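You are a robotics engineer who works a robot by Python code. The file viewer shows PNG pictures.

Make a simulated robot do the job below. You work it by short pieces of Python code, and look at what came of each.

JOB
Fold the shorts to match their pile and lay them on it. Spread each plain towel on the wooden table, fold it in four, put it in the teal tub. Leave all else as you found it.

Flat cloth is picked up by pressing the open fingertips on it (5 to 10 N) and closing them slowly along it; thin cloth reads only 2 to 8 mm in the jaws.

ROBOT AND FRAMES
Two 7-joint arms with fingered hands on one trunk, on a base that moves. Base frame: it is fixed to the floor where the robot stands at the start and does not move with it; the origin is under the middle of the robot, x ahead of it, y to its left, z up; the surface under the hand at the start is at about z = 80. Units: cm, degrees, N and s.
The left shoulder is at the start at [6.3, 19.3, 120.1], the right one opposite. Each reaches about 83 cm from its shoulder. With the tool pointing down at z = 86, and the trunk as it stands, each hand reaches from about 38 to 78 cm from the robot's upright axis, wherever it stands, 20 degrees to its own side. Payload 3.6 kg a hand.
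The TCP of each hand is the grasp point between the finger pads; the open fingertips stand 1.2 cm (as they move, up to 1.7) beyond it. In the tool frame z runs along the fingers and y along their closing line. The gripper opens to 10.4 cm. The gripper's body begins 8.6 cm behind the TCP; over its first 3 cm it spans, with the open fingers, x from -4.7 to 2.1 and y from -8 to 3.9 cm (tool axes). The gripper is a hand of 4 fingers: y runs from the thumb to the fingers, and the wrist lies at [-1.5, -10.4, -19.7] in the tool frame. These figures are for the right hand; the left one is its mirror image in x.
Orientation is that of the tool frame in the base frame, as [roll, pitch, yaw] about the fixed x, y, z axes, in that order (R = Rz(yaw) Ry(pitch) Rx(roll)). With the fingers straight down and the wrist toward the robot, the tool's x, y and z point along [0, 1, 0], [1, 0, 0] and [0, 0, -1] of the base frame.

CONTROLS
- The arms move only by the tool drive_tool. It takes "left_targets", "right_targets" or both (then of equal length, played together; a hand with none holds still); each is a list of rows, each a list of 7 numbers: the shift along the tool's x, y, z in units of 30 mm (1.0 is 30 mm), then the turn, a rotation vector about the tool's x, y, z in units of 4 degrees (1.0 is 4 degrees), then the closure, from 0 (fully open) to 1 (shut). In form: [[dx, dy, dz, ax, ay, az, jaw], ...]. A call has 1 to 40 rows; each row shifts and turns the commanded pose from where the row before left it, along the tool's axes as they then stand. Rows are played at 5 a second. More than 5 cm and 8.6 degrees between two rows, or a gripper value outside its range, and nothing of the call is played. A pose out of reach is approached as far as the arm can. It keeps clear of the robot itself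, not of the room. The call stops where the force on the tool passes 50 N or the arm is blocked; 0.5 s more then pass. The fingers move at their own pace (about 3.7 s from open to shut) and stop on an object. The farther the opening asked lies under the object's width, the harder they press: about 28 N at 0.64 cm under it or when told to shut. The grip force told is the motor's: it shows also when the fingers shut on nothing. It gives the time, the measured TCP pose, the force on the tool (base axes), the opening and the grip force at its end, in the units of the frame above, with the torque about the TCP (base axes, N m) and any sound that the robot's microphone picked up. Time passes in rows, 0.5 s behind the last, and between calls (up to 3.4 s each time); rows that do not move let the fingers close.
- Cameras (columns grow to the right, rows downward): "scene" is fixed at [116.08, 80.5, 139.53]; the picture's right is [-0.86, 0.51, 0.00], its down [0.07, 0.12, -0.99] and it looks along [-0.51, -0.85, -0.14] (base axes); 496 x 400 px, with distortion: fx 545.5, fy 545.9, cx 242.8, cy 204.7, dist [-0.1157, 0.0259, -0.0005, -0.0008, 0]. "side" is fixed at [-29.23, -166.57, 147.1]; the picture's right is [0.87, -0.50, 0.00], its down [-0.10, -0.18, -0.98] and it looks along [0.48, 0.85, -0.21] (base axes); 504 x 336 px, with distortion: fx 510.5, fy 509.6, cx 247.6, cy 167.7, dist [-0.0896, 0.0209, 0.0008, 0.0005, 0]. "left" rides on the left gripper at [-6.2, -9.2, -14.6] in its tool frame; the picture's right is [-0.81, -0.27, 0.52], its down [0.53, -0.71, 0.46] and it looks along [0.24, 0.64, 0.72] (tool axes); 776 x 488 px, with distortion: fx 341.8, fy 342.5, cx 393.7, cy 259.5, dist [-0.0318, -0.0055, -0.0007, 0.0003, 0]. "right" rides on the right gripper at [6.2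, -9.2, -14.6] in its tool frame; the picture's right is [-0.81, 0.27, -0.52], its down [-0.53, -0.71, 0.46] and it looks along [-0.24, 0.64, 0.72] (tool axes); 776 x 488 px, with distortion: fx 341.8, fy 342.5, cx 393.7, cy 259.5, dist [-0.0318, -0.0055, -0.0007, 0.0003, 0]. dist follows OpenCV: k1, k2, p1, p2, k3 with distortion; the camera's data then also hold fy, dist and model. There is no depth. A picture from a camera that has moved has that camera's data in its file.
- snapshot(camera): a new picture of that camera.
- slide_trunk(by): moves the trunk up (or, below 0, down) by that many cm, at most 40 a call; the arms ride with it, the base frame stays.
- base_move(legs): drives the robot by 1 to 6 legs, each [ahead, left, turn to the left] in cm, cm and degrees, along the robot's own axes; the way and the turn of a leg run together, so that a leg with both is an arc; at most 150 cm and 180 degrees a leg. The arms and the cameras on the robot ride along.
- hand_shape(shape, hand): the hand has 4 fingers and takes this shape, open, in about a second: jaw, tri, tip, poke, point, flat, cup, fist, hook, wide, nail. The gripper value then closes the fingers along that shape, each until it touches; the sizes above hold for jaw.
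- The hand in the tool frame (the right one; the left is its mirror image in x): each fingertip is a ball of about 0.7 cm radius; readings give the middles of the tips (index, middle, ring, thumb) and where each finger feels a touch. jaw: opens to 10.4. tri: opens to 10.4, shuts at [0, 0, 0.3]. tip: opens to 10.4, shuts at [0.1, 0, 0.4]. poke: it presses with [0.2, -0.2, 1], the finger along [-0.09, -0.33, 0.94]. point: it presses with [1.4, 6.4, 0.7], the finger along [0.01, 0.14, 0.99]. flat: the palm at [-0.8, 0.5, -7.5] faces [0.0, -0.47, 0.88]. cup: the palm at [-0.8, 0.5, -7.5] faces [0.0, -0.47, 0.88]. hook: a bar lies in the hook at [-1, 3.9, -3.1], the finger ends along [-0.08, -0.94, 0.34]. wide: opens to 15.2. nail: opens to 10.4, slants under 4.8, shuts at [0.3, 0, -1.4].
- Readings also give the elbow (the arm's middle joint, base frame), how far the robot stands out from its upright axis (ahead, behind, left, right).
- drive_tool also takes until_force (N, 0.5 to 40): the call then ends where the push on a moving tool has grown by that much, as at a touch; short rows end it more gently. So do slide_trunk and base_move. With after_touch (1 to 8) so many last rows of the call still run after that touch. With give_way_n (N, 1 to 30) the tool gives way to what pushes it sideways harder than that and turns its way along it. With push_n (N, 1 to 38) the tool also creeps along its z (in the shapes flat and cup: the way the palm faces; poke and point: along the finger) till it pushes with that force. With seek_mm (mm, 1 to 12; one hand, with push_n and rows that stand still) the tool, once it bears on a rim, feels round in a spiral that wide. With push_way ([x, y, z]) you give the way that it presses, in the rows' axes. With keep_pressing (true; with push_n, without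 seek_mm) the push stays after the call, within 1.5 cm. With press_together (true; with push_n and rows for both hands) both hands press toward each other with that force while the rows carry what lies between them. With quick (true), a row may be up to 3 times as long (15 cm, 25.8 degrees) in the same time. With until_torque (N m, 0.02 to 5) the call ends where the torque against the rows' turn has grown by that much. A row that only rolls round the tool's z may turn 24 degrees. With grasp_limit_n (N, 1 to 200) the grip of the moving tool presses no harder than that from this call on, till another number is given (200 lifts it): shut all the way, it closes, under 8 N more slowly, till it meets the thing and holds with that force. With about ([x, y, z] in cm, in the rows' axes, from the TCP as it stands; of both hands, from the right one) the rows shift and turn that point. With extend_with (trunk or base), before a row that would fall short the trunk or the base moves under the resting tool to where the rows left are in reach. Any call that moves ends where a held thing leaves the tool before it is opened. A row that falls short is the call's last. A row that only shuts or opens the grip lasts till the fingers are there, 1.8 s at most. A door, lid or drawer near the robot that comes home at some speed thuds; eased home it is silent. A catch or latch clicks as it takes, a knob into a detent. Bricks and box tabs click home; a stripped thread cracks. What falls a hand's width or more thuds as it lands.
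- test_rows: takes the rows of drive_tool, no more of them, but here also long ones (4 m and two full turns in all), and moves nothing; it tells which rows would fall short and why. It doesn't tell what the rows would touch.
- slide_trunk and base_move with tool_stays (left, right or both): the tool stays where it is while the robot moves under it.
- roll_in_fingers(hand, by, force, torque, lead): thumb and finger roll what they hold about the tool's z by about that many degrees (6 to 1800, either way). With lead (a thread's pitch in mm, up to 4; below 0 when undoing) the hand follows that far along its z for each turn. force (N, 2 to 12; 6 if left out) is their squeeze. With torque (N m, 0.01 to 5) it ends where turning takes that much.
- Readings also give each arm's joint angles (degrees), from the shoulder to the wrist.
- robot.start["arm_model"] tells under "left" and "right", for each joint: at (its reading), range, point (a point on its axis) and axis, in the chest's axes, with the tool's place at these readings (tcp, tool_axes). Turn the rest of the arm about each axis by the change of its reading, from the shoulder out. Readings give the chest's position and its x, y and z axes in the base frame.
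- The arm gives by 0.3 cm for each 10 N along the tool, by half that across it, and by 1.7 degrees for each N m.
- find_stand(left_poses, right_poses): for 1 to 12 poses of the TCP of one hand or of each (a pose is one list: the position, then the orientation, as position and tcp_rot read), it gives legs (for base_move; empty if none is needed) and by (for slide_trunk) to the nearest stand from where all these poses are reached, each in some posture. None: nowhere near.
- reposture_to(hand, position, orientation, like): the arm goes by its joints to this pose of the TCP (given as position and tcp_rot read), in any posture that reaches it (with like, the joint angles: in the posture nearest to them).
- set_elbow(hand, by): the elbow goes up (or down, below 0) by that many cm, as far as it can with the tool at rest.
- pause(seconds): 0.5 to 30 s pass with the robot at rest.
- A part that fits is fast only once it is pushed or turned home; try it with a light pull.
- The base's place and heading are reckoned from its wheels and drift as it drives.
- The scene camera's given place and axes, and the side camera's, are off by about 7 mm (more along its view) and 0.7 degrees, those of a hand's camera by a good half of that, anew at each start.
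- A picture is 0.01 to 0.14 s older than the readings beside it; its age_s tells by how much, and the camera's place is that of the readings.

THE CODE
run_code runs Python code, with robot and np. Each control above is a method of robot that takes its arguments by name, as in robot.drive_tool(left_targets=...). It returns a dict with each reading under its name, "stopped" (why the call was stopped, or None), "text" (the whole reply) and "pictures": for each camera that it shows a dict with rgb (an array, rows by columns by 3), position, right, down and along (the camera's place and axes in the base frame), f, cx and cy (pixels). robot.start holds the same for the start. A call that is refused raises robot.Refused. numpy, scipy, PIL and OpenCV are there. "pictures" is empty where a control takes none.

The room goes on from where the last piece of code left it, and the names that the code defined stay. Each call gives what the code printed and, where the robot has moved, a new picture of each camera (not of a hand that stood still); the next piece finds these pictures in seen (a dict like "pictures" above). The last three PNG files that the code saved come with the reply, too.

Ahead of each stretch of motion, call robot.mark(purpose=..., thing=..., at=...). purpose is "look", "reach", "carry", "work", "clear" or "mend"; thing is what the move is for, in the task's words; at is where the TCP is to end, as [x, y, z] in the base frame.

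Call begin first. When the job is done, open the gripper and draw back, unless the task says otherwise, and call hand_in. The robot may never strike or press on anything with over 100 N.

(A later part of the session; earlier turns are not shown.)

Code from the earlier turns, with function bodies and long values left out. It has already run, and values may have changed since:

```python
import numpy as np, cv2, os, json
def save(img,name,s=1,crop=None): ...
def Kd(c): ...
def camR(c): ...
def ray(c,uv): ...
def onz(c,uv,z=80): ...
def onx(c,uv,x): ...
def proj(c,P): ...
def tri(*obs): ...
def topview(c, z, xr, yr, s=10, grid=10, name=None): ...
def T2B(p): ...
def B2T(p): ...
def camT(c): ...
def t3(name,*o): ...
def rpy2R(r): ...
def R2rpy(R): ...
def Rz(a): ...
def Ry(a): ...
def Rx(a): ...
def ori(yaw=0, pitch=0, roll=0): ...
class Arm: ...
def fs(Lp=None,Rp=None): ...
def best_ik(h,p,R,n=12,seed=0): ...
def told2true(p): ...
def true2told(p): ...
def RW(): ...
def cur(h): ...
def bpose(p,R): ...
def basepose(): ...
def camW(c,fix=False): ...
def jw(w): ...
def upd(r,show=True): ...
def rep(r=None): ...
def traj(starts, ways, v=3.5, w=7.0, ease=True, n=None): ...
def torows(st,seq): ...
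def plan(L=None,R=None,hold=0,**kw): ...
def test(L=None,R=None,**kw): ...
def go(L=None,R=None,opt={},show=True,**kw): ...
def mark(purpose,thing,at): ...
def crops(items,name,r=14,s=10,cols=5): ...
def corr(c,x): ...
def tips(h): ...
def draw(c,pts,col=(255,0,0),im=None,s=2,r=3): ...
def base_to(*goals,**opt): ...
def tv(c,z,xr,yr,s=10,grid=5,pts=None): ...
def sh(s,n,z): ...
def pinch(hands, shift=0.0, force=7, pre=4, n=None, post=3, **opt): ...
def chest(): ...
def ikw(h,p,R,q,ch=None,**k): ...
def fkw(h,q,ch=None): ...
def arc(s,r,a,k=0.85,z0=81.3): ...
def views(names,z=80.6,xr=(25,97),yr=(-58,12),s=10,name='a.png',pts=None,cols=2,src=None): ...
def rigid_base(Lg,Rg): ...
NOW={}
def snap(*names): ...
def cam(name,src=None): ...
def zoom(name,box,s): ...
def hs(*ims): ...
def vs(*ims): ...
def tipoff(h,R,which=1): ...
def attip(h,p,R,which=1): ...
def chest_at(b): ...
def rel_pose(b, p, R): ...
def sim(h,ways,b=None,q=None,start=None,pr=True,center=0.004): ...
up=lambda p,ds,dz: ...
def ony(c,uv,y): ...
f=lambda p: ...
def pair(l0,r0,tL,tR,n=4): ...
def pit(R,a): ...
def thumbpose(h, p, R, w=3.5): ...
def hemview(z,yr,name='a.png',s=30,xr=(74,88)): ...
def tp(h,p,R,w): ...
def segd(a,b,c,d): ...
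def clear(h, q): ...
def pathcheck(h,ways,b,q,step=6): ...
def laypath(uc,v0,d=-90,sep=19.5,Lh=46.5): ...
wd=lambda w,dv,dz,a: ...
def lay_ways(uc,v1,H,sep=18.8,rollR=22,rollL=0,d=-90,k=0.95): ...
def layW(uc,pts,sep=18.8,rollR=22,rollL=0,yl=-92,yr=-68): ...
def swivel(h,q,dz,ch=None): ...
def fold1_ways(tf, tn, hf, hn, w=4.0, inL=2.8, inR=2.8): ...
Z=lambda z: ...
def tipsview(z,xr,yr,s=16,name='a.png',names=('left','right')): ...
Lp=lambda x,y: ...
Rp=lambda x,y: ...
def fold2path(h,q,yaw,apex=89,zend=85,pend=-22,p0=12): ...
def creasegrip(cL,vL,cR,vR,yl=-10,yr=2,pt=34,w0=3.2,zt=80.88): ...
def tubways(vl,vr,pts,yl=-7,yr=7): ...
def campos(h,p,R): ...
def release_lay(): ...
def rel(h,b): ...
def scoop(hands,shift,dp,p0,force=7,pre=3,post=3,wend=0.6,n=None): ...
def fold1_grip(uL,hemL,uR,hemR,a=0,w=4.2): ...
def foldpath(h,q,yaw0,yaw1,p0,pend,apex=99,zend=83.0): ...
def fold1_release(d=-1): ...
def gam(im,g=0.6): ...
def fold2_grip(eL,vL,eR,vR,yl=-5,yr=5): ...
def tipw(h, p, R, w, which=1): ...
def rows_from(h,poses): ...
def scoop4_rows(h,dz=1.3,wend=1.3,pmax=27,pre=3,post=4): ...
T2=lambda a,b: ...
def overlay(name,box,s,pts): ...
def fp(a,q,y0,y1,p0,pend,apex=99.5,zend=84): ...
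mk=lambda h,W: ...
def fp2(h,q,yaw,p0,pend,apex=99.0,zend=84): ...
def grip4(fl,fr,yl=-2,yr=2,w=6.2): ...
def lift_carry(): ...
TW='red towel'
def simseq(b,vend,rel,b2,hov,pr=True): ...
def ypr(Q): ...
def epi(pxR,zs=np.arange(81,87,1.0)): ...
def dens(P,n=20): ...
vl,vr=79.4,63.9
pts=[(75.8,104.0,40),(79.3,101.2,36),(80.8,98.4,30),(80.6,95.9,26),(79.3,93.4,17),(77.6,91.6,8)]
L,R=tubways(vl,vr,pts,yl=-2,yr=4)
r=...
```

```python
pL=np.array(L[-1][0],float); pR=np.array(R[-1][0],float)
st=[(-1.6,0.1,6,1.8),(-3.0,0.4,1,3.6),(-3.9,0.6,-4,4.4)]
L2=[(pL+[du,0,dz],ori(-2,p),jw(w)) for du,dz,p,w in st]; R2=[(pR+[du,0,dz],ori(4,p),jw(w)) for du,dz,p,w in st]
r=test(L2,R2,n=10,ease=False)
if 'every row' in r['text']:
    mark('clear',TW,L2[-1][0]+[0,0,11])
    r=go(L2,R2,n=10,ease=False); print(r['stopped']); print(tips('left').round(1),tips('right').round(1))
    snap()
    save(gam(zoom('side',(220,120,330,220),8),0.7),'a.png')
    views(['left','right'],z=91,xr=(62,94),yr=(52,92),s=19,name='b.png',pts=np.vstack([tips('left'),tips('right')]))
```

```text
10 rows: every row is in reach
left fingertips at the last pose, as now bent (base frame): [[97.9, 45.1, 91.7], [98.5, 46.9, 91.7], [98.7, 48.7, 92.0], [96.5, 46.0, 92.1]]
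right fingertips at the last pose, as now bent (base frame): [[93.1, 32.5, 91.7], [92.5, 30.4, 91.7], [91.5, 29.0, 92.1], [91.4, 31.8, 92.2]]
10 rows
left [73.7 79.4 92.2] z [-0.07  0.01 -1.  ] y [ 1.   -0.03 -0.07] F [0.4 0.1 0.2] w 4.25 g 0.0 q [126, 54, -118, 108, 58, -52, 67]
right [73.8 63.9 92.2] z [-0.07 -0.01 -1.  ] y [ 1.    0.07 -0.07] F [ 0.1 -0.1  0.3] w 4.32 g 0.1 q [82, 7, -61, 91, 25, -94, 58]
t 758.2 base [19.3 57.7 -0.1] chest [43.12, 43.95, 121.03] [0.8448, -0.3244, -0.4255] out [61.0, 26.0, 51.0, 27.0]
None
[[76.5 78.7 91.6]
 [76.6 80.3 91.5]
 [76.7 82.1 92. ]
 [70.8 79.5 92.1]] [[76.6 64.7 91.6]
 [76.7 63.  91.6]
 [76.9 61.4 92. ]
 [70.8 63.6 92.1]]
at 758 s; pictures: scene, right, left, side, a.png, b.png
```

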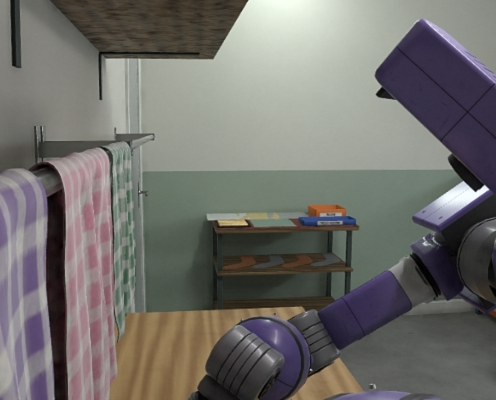

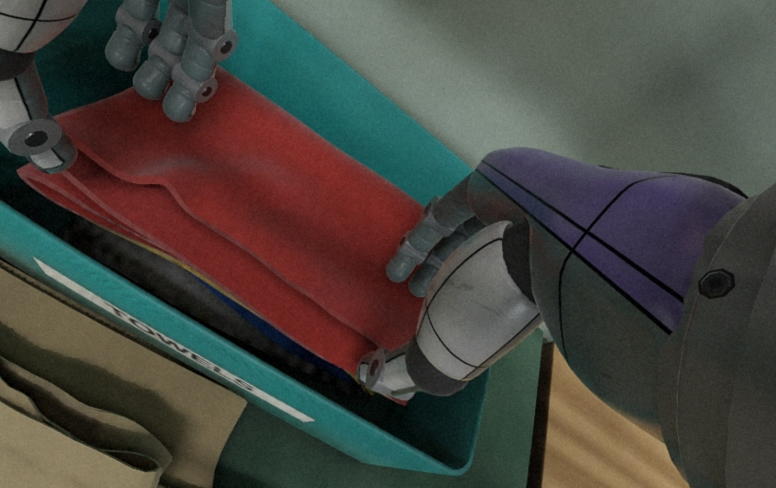

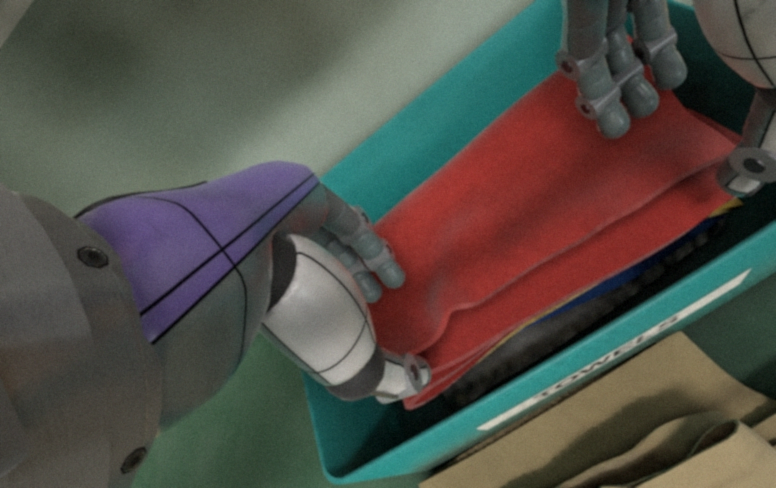

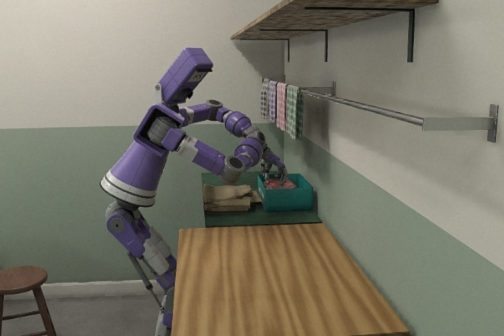

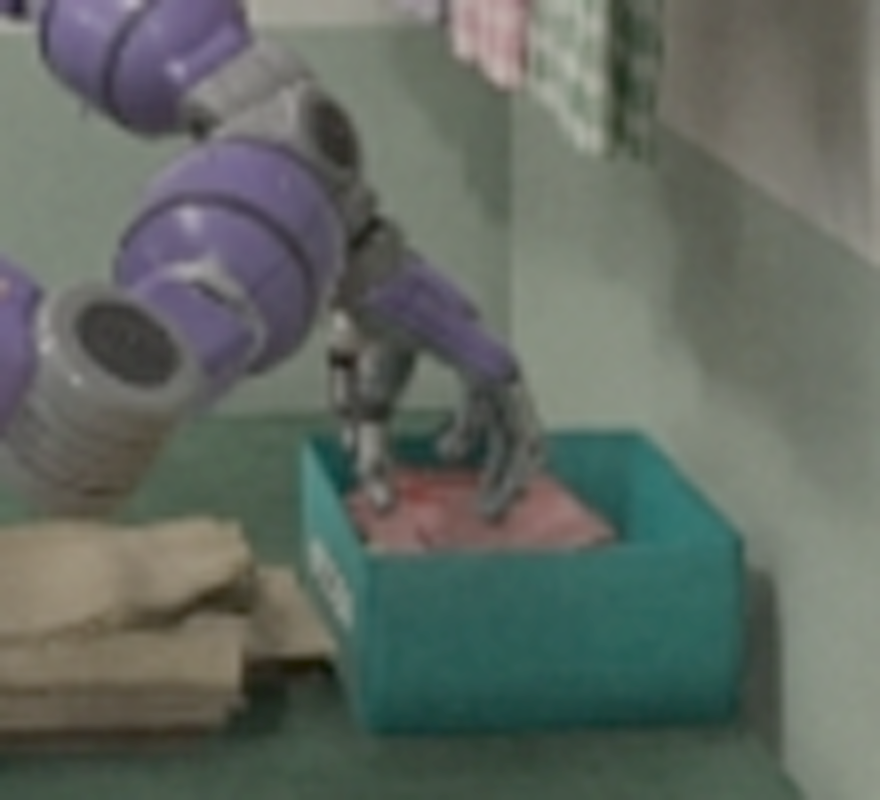

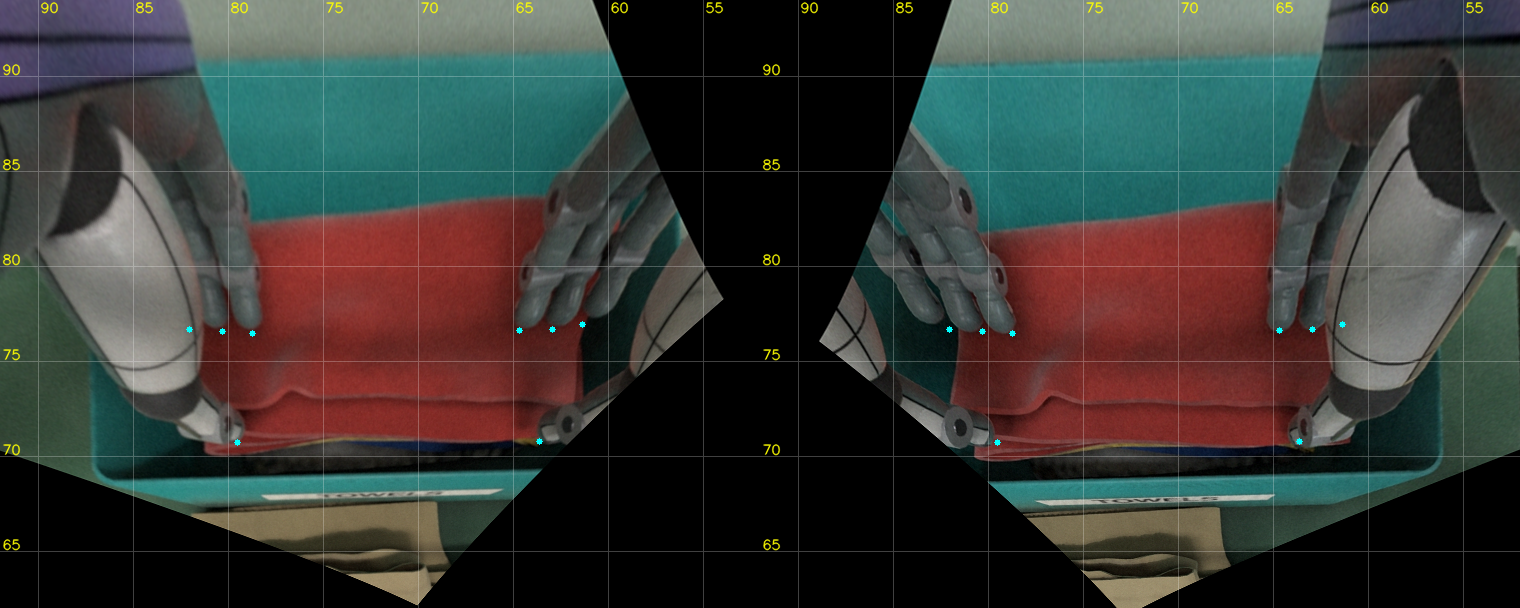

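```python
pL,_=cur('left'); pR,_=cur('right')
L=[(pL+[0,0,4],ori(-2,-4),jw(4.6)),(pL+[-2.5,1.5,9.5],ori(-2,-2),jw(6.5)),(pL+[-9,4,13],ori(-2,3),jw(10.4))]
R=[(pR+[0,0,4],ori(4,-4),jw(4.6)),(pR+[-2.5,-2,9.5],ori(4,-2),jw(6.5)),(pR+[-9,-7,13],ori(4,3),jw(10.4))]
r=test(L,R,v=1.9); sim('left',L); sim('right',R)
if 'every row' in r['text']:
    mark('clear',TW,L[-1][0])
    r=go(L,R,v=1.9); print(r['stopped'])
    snap()
    save(gam(zoom('side',(190,130,330,230),8),0.7),'a.png')
    views(['left','right'],z=89.5,xr=(40,94),yr=(48,96),s=15,name='b.png')
```

```text
12 rows: every row is in reach
left fingertips at the last pose, as now bent (base frame): [[92.7, 51.6, 104.9], [93.4, 53.2, 104.9], [94.0, 54.8, 105.3], [87.6, 54.4, 104.7]]
right fingertips at the last pose, as now bent (base frame): [[83.9, 28.2, 105.0], [83.4, 26.6, 105.0], [82.9, 25.0, 105.4], [78.1, 29.3, 104.7]]
  left [74. 79. 96.] q [129, 56, -115, 110, 63, -56, 63] err 0.0 elbow [ 45. 101. 124.]
  left [ 71.  81. 102.] q [136, 63, -112, 117, 67, -62, 60] err 0.0 elbow [ 42. 104. 125.]
  left [ 65.  83. 105.] q [141, 78, -109, 134, 65, -68, 59] err 0.0 elbow [ 34. 107. 123.]
  right [74. 64. 96.] q [85, 7, -59, 93, 28, -99, 57] err 0.0 elbow [ 53.  37. 106.]
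  right [ 71.  62. 102.] q [89, 10, -56, 103, 32, -108, 60] err 0.0 elbow [ 54.  36. 108.]
  right [ 65.  57. 105.] q [94, 22, -60, 126, 41, -114, 73] err 0.0 elbow [ 54.  29. 111.]
12 rows
left [ 64.7  83.4 105.2] z [ 0.05 -0.   -1.  ] y [ 1.   -0.03  0.05] F [0.3 0.1 0.1] w 9.5 g 0.0 q [146, 78, -114, 134, 65, -67, 60]
right [ 64.8  56.8 105.2] z [ 0.06  0.   -1.  ] y [1.   0.07 0.06] F [-0.1 -0.   0.3] w 10.3 g 0.1 q [106, 27, -72, 127, 50, -104, 83]
t 761.1 base [19.3 57.7 -0.1] chest [43.14, 43.95, 121.0] [0.8446, -0.3244, -0.4259] out [53.0, 26.0, 56.0, 38.0]
None
at 762 s; pictures: scene, right, left, side, a.png, b.png
```

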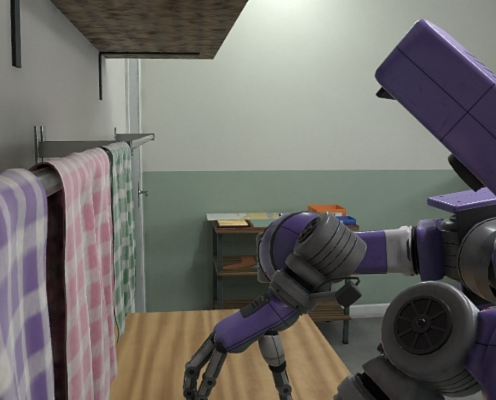

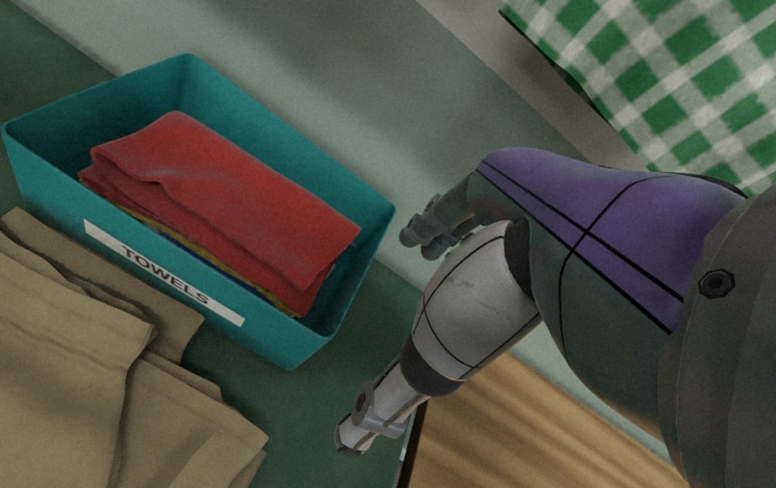

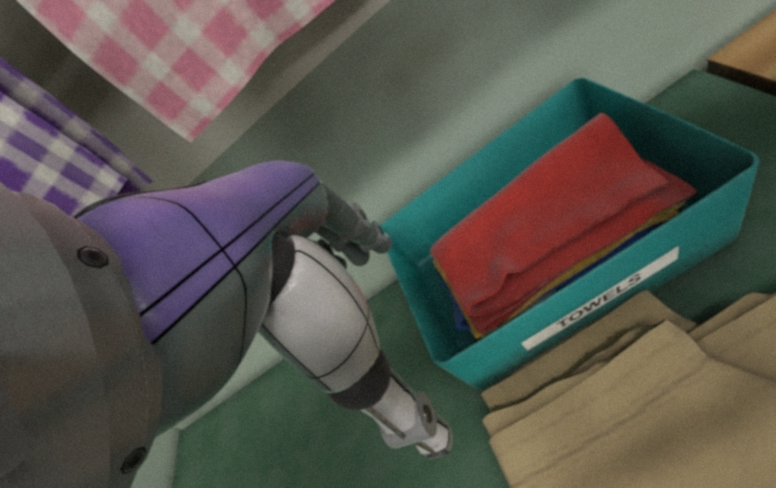

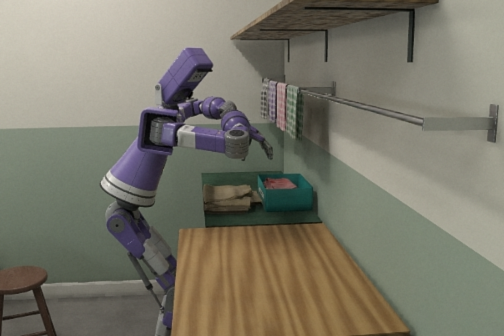

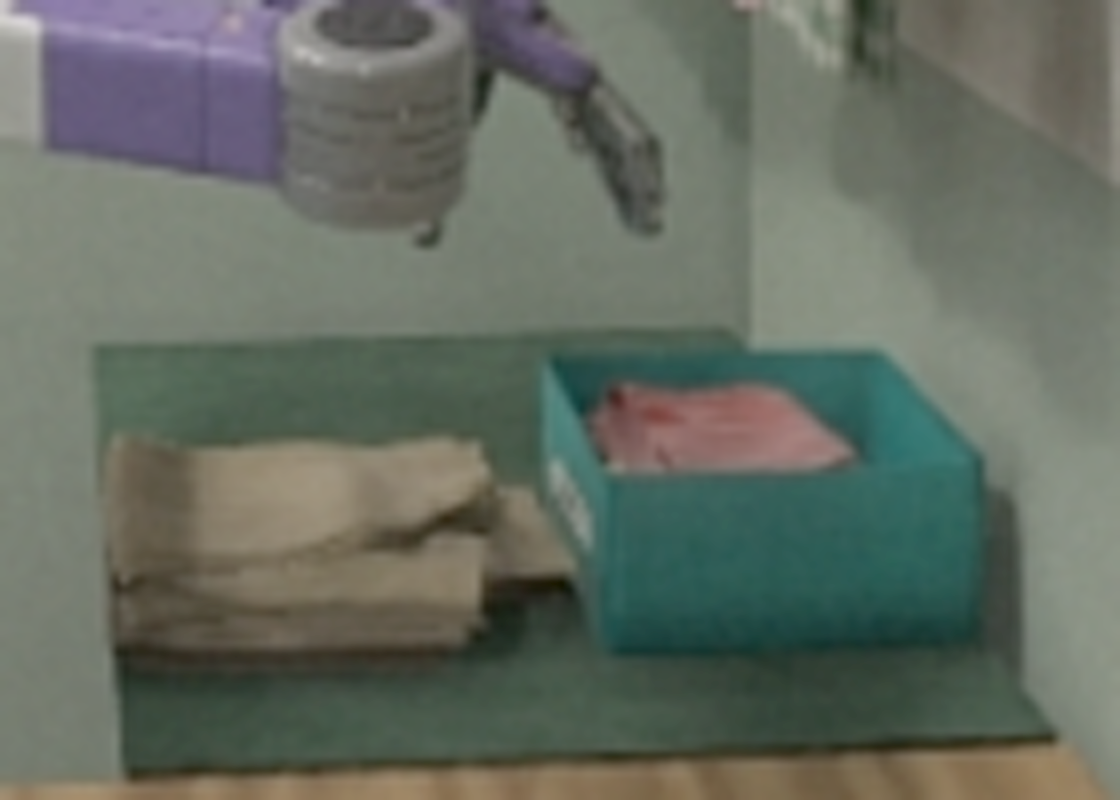

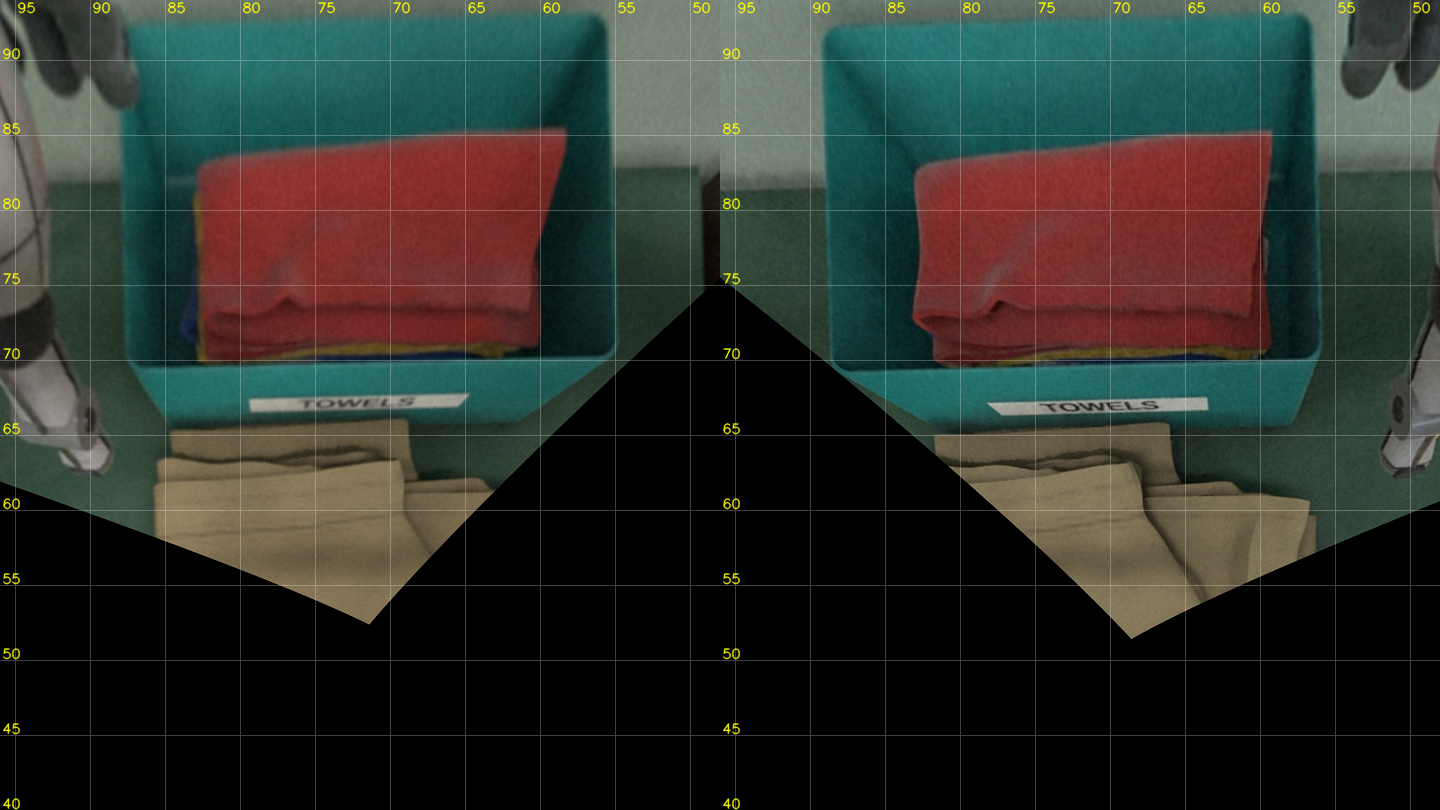

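```python
mark('clear',TW,(54.9,81,105.2))
r=base_to((9.5,55.3,0)); print(r['stopped'])
snap()
s0=robot.start['pictures']
save(np.vstack([np.hstack([s0['side']['rgb'],NOW['side']['rgb']]),np.hstack([np.pad(s0['scene']['rgb'],((0,0),(0,8),(0,0))),np.pad(NOW['scene']['rgb'],((0,0),(0,8),(0,0)))])]),'a.png',s=1.5)
views(['left','right'],z=87,xr=(38,94),yr=(48,96),s=15,name='b.png')
```

```text
left [ 54.8  81.2 105.1] z [ 0.05  0.   -1.  ] y [ 1.   -0.03  0.05] F [0.3 0.1 0.1] w 9.5 g 0.0 q [146, 78, -114, 134, 65, -67, 60]
right [ 55.   54.6 105.2] z [ 0.05  0.   -1.  ] y [1.   0.07 0.05] F [0.2 0.2 0.2] w 10.3 g 0.0 q [106, 27, -72, 126, 50, -104, 83]
t 763.4 base [ 9.9 55.7  0.1] chest [33.17, 45.23, 121.01] [0.8456, -0.3215, -0.426] out [53.0, 26.0, 56.0, 38.0]
None
at 764 s; pictures: scene, right, left, side, a.png, b.png
```

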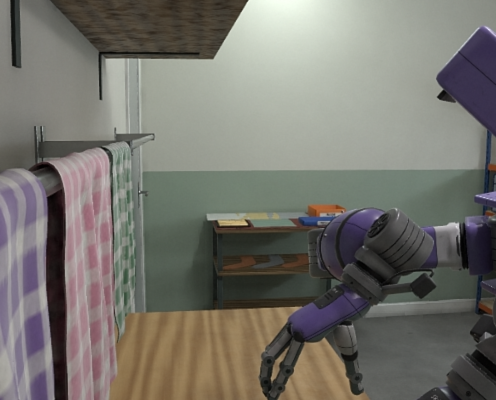

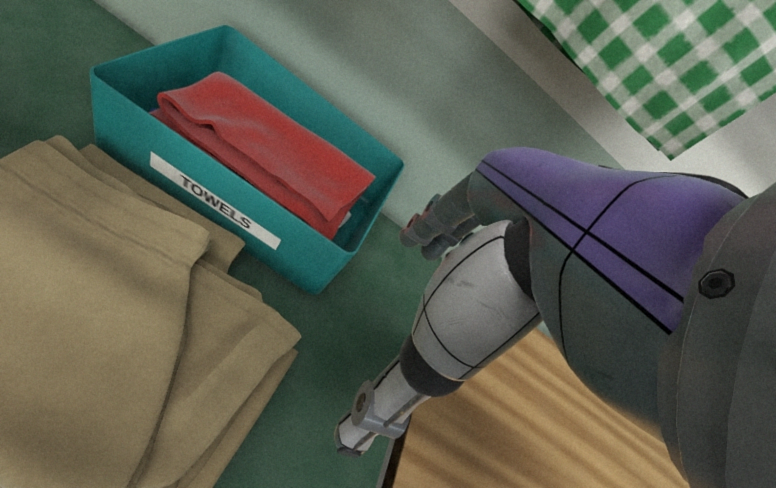

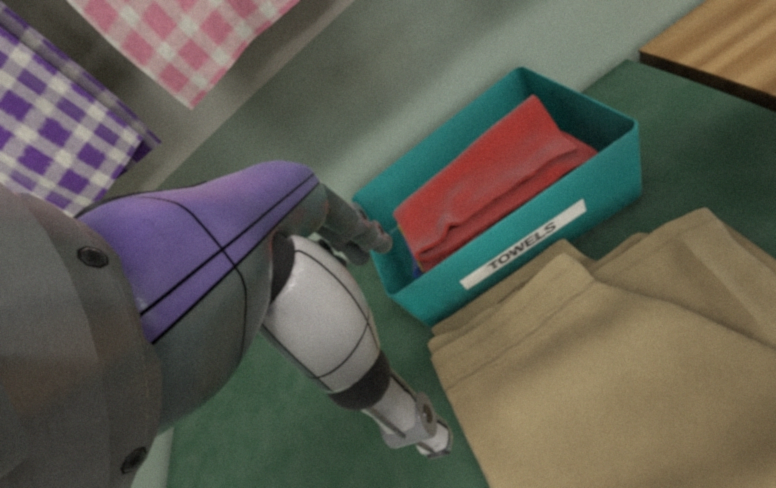

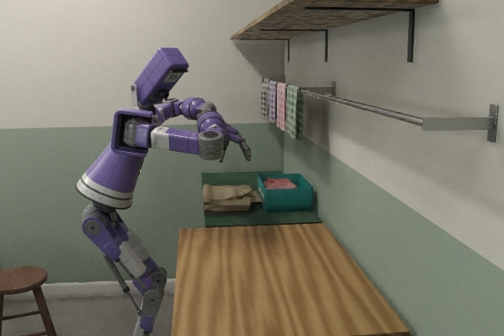

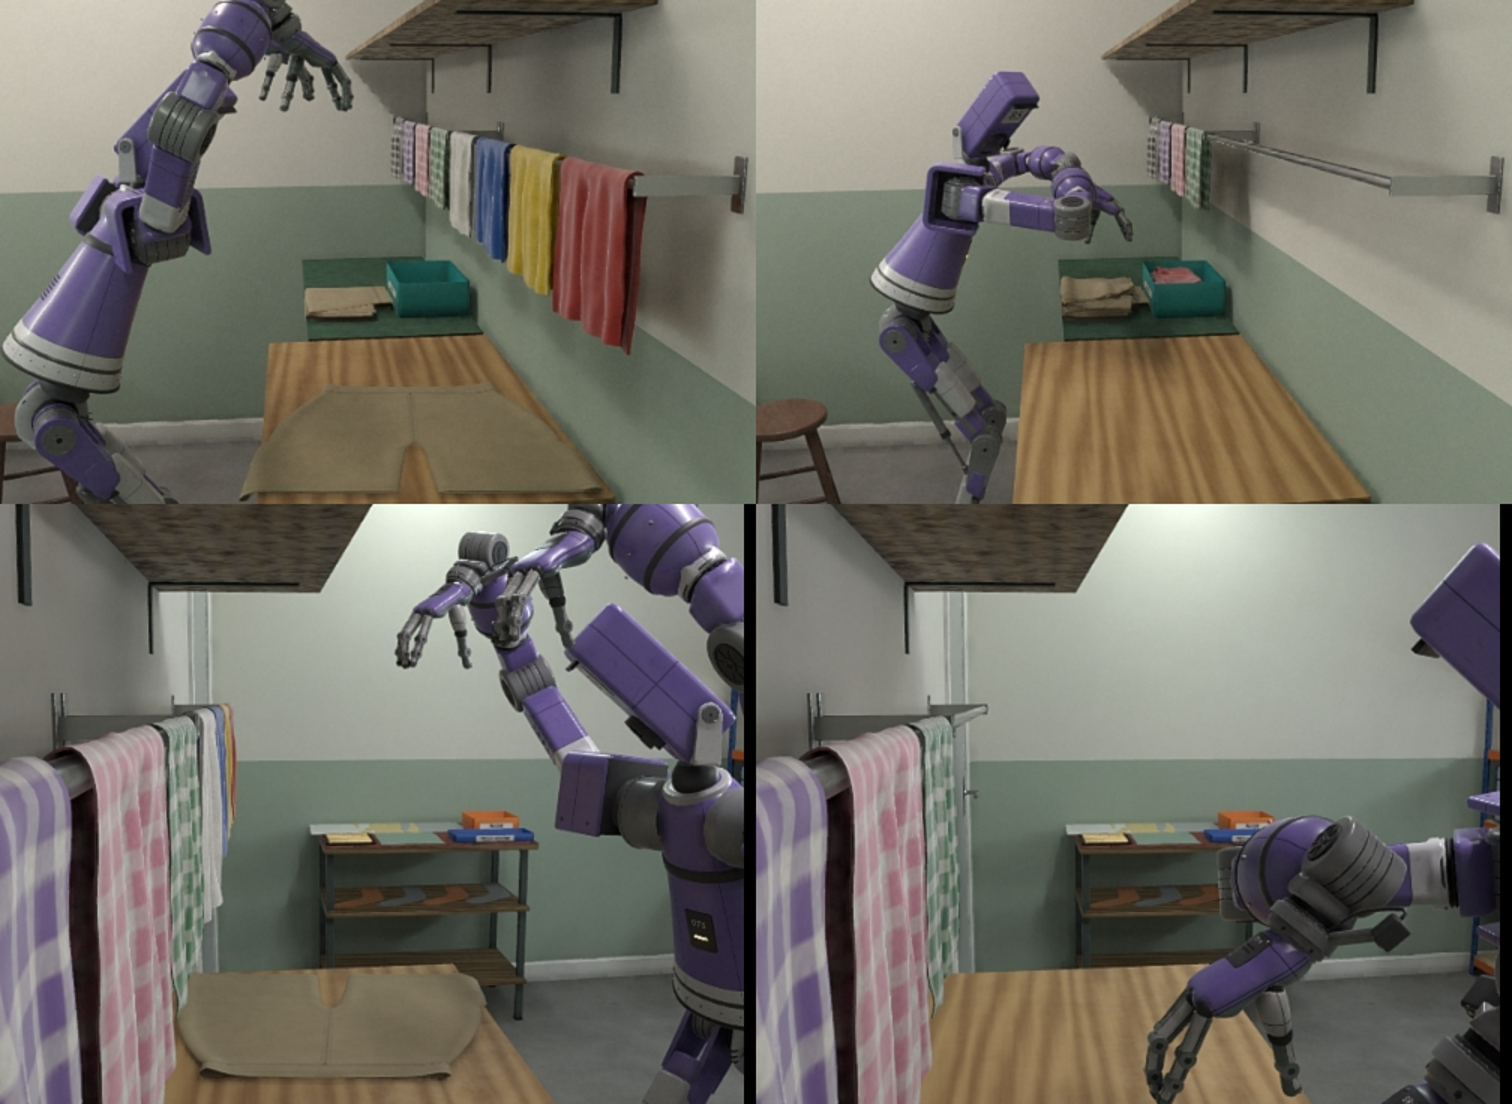

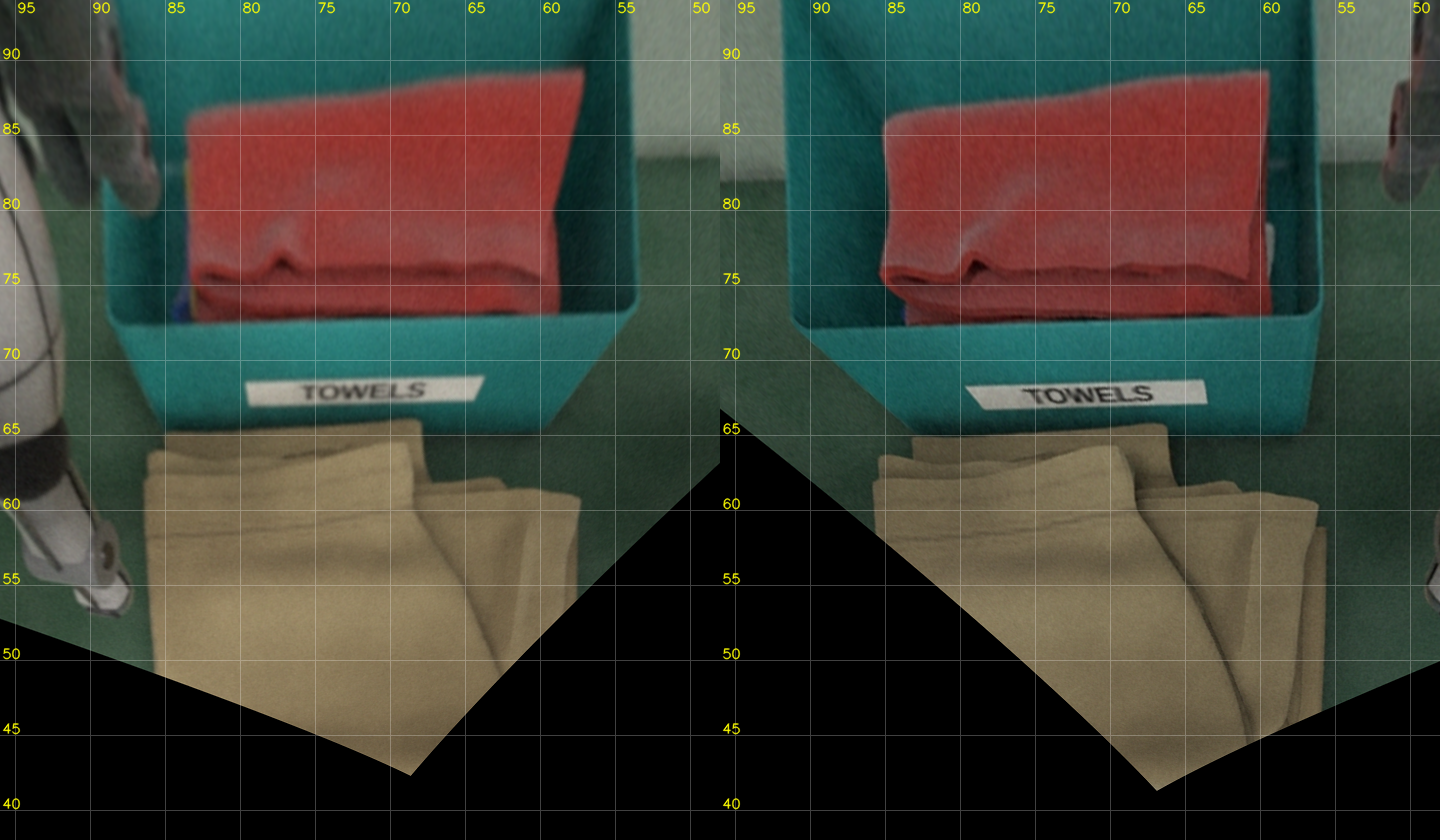

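Request:
hand_in()

```text
Handed in.
```

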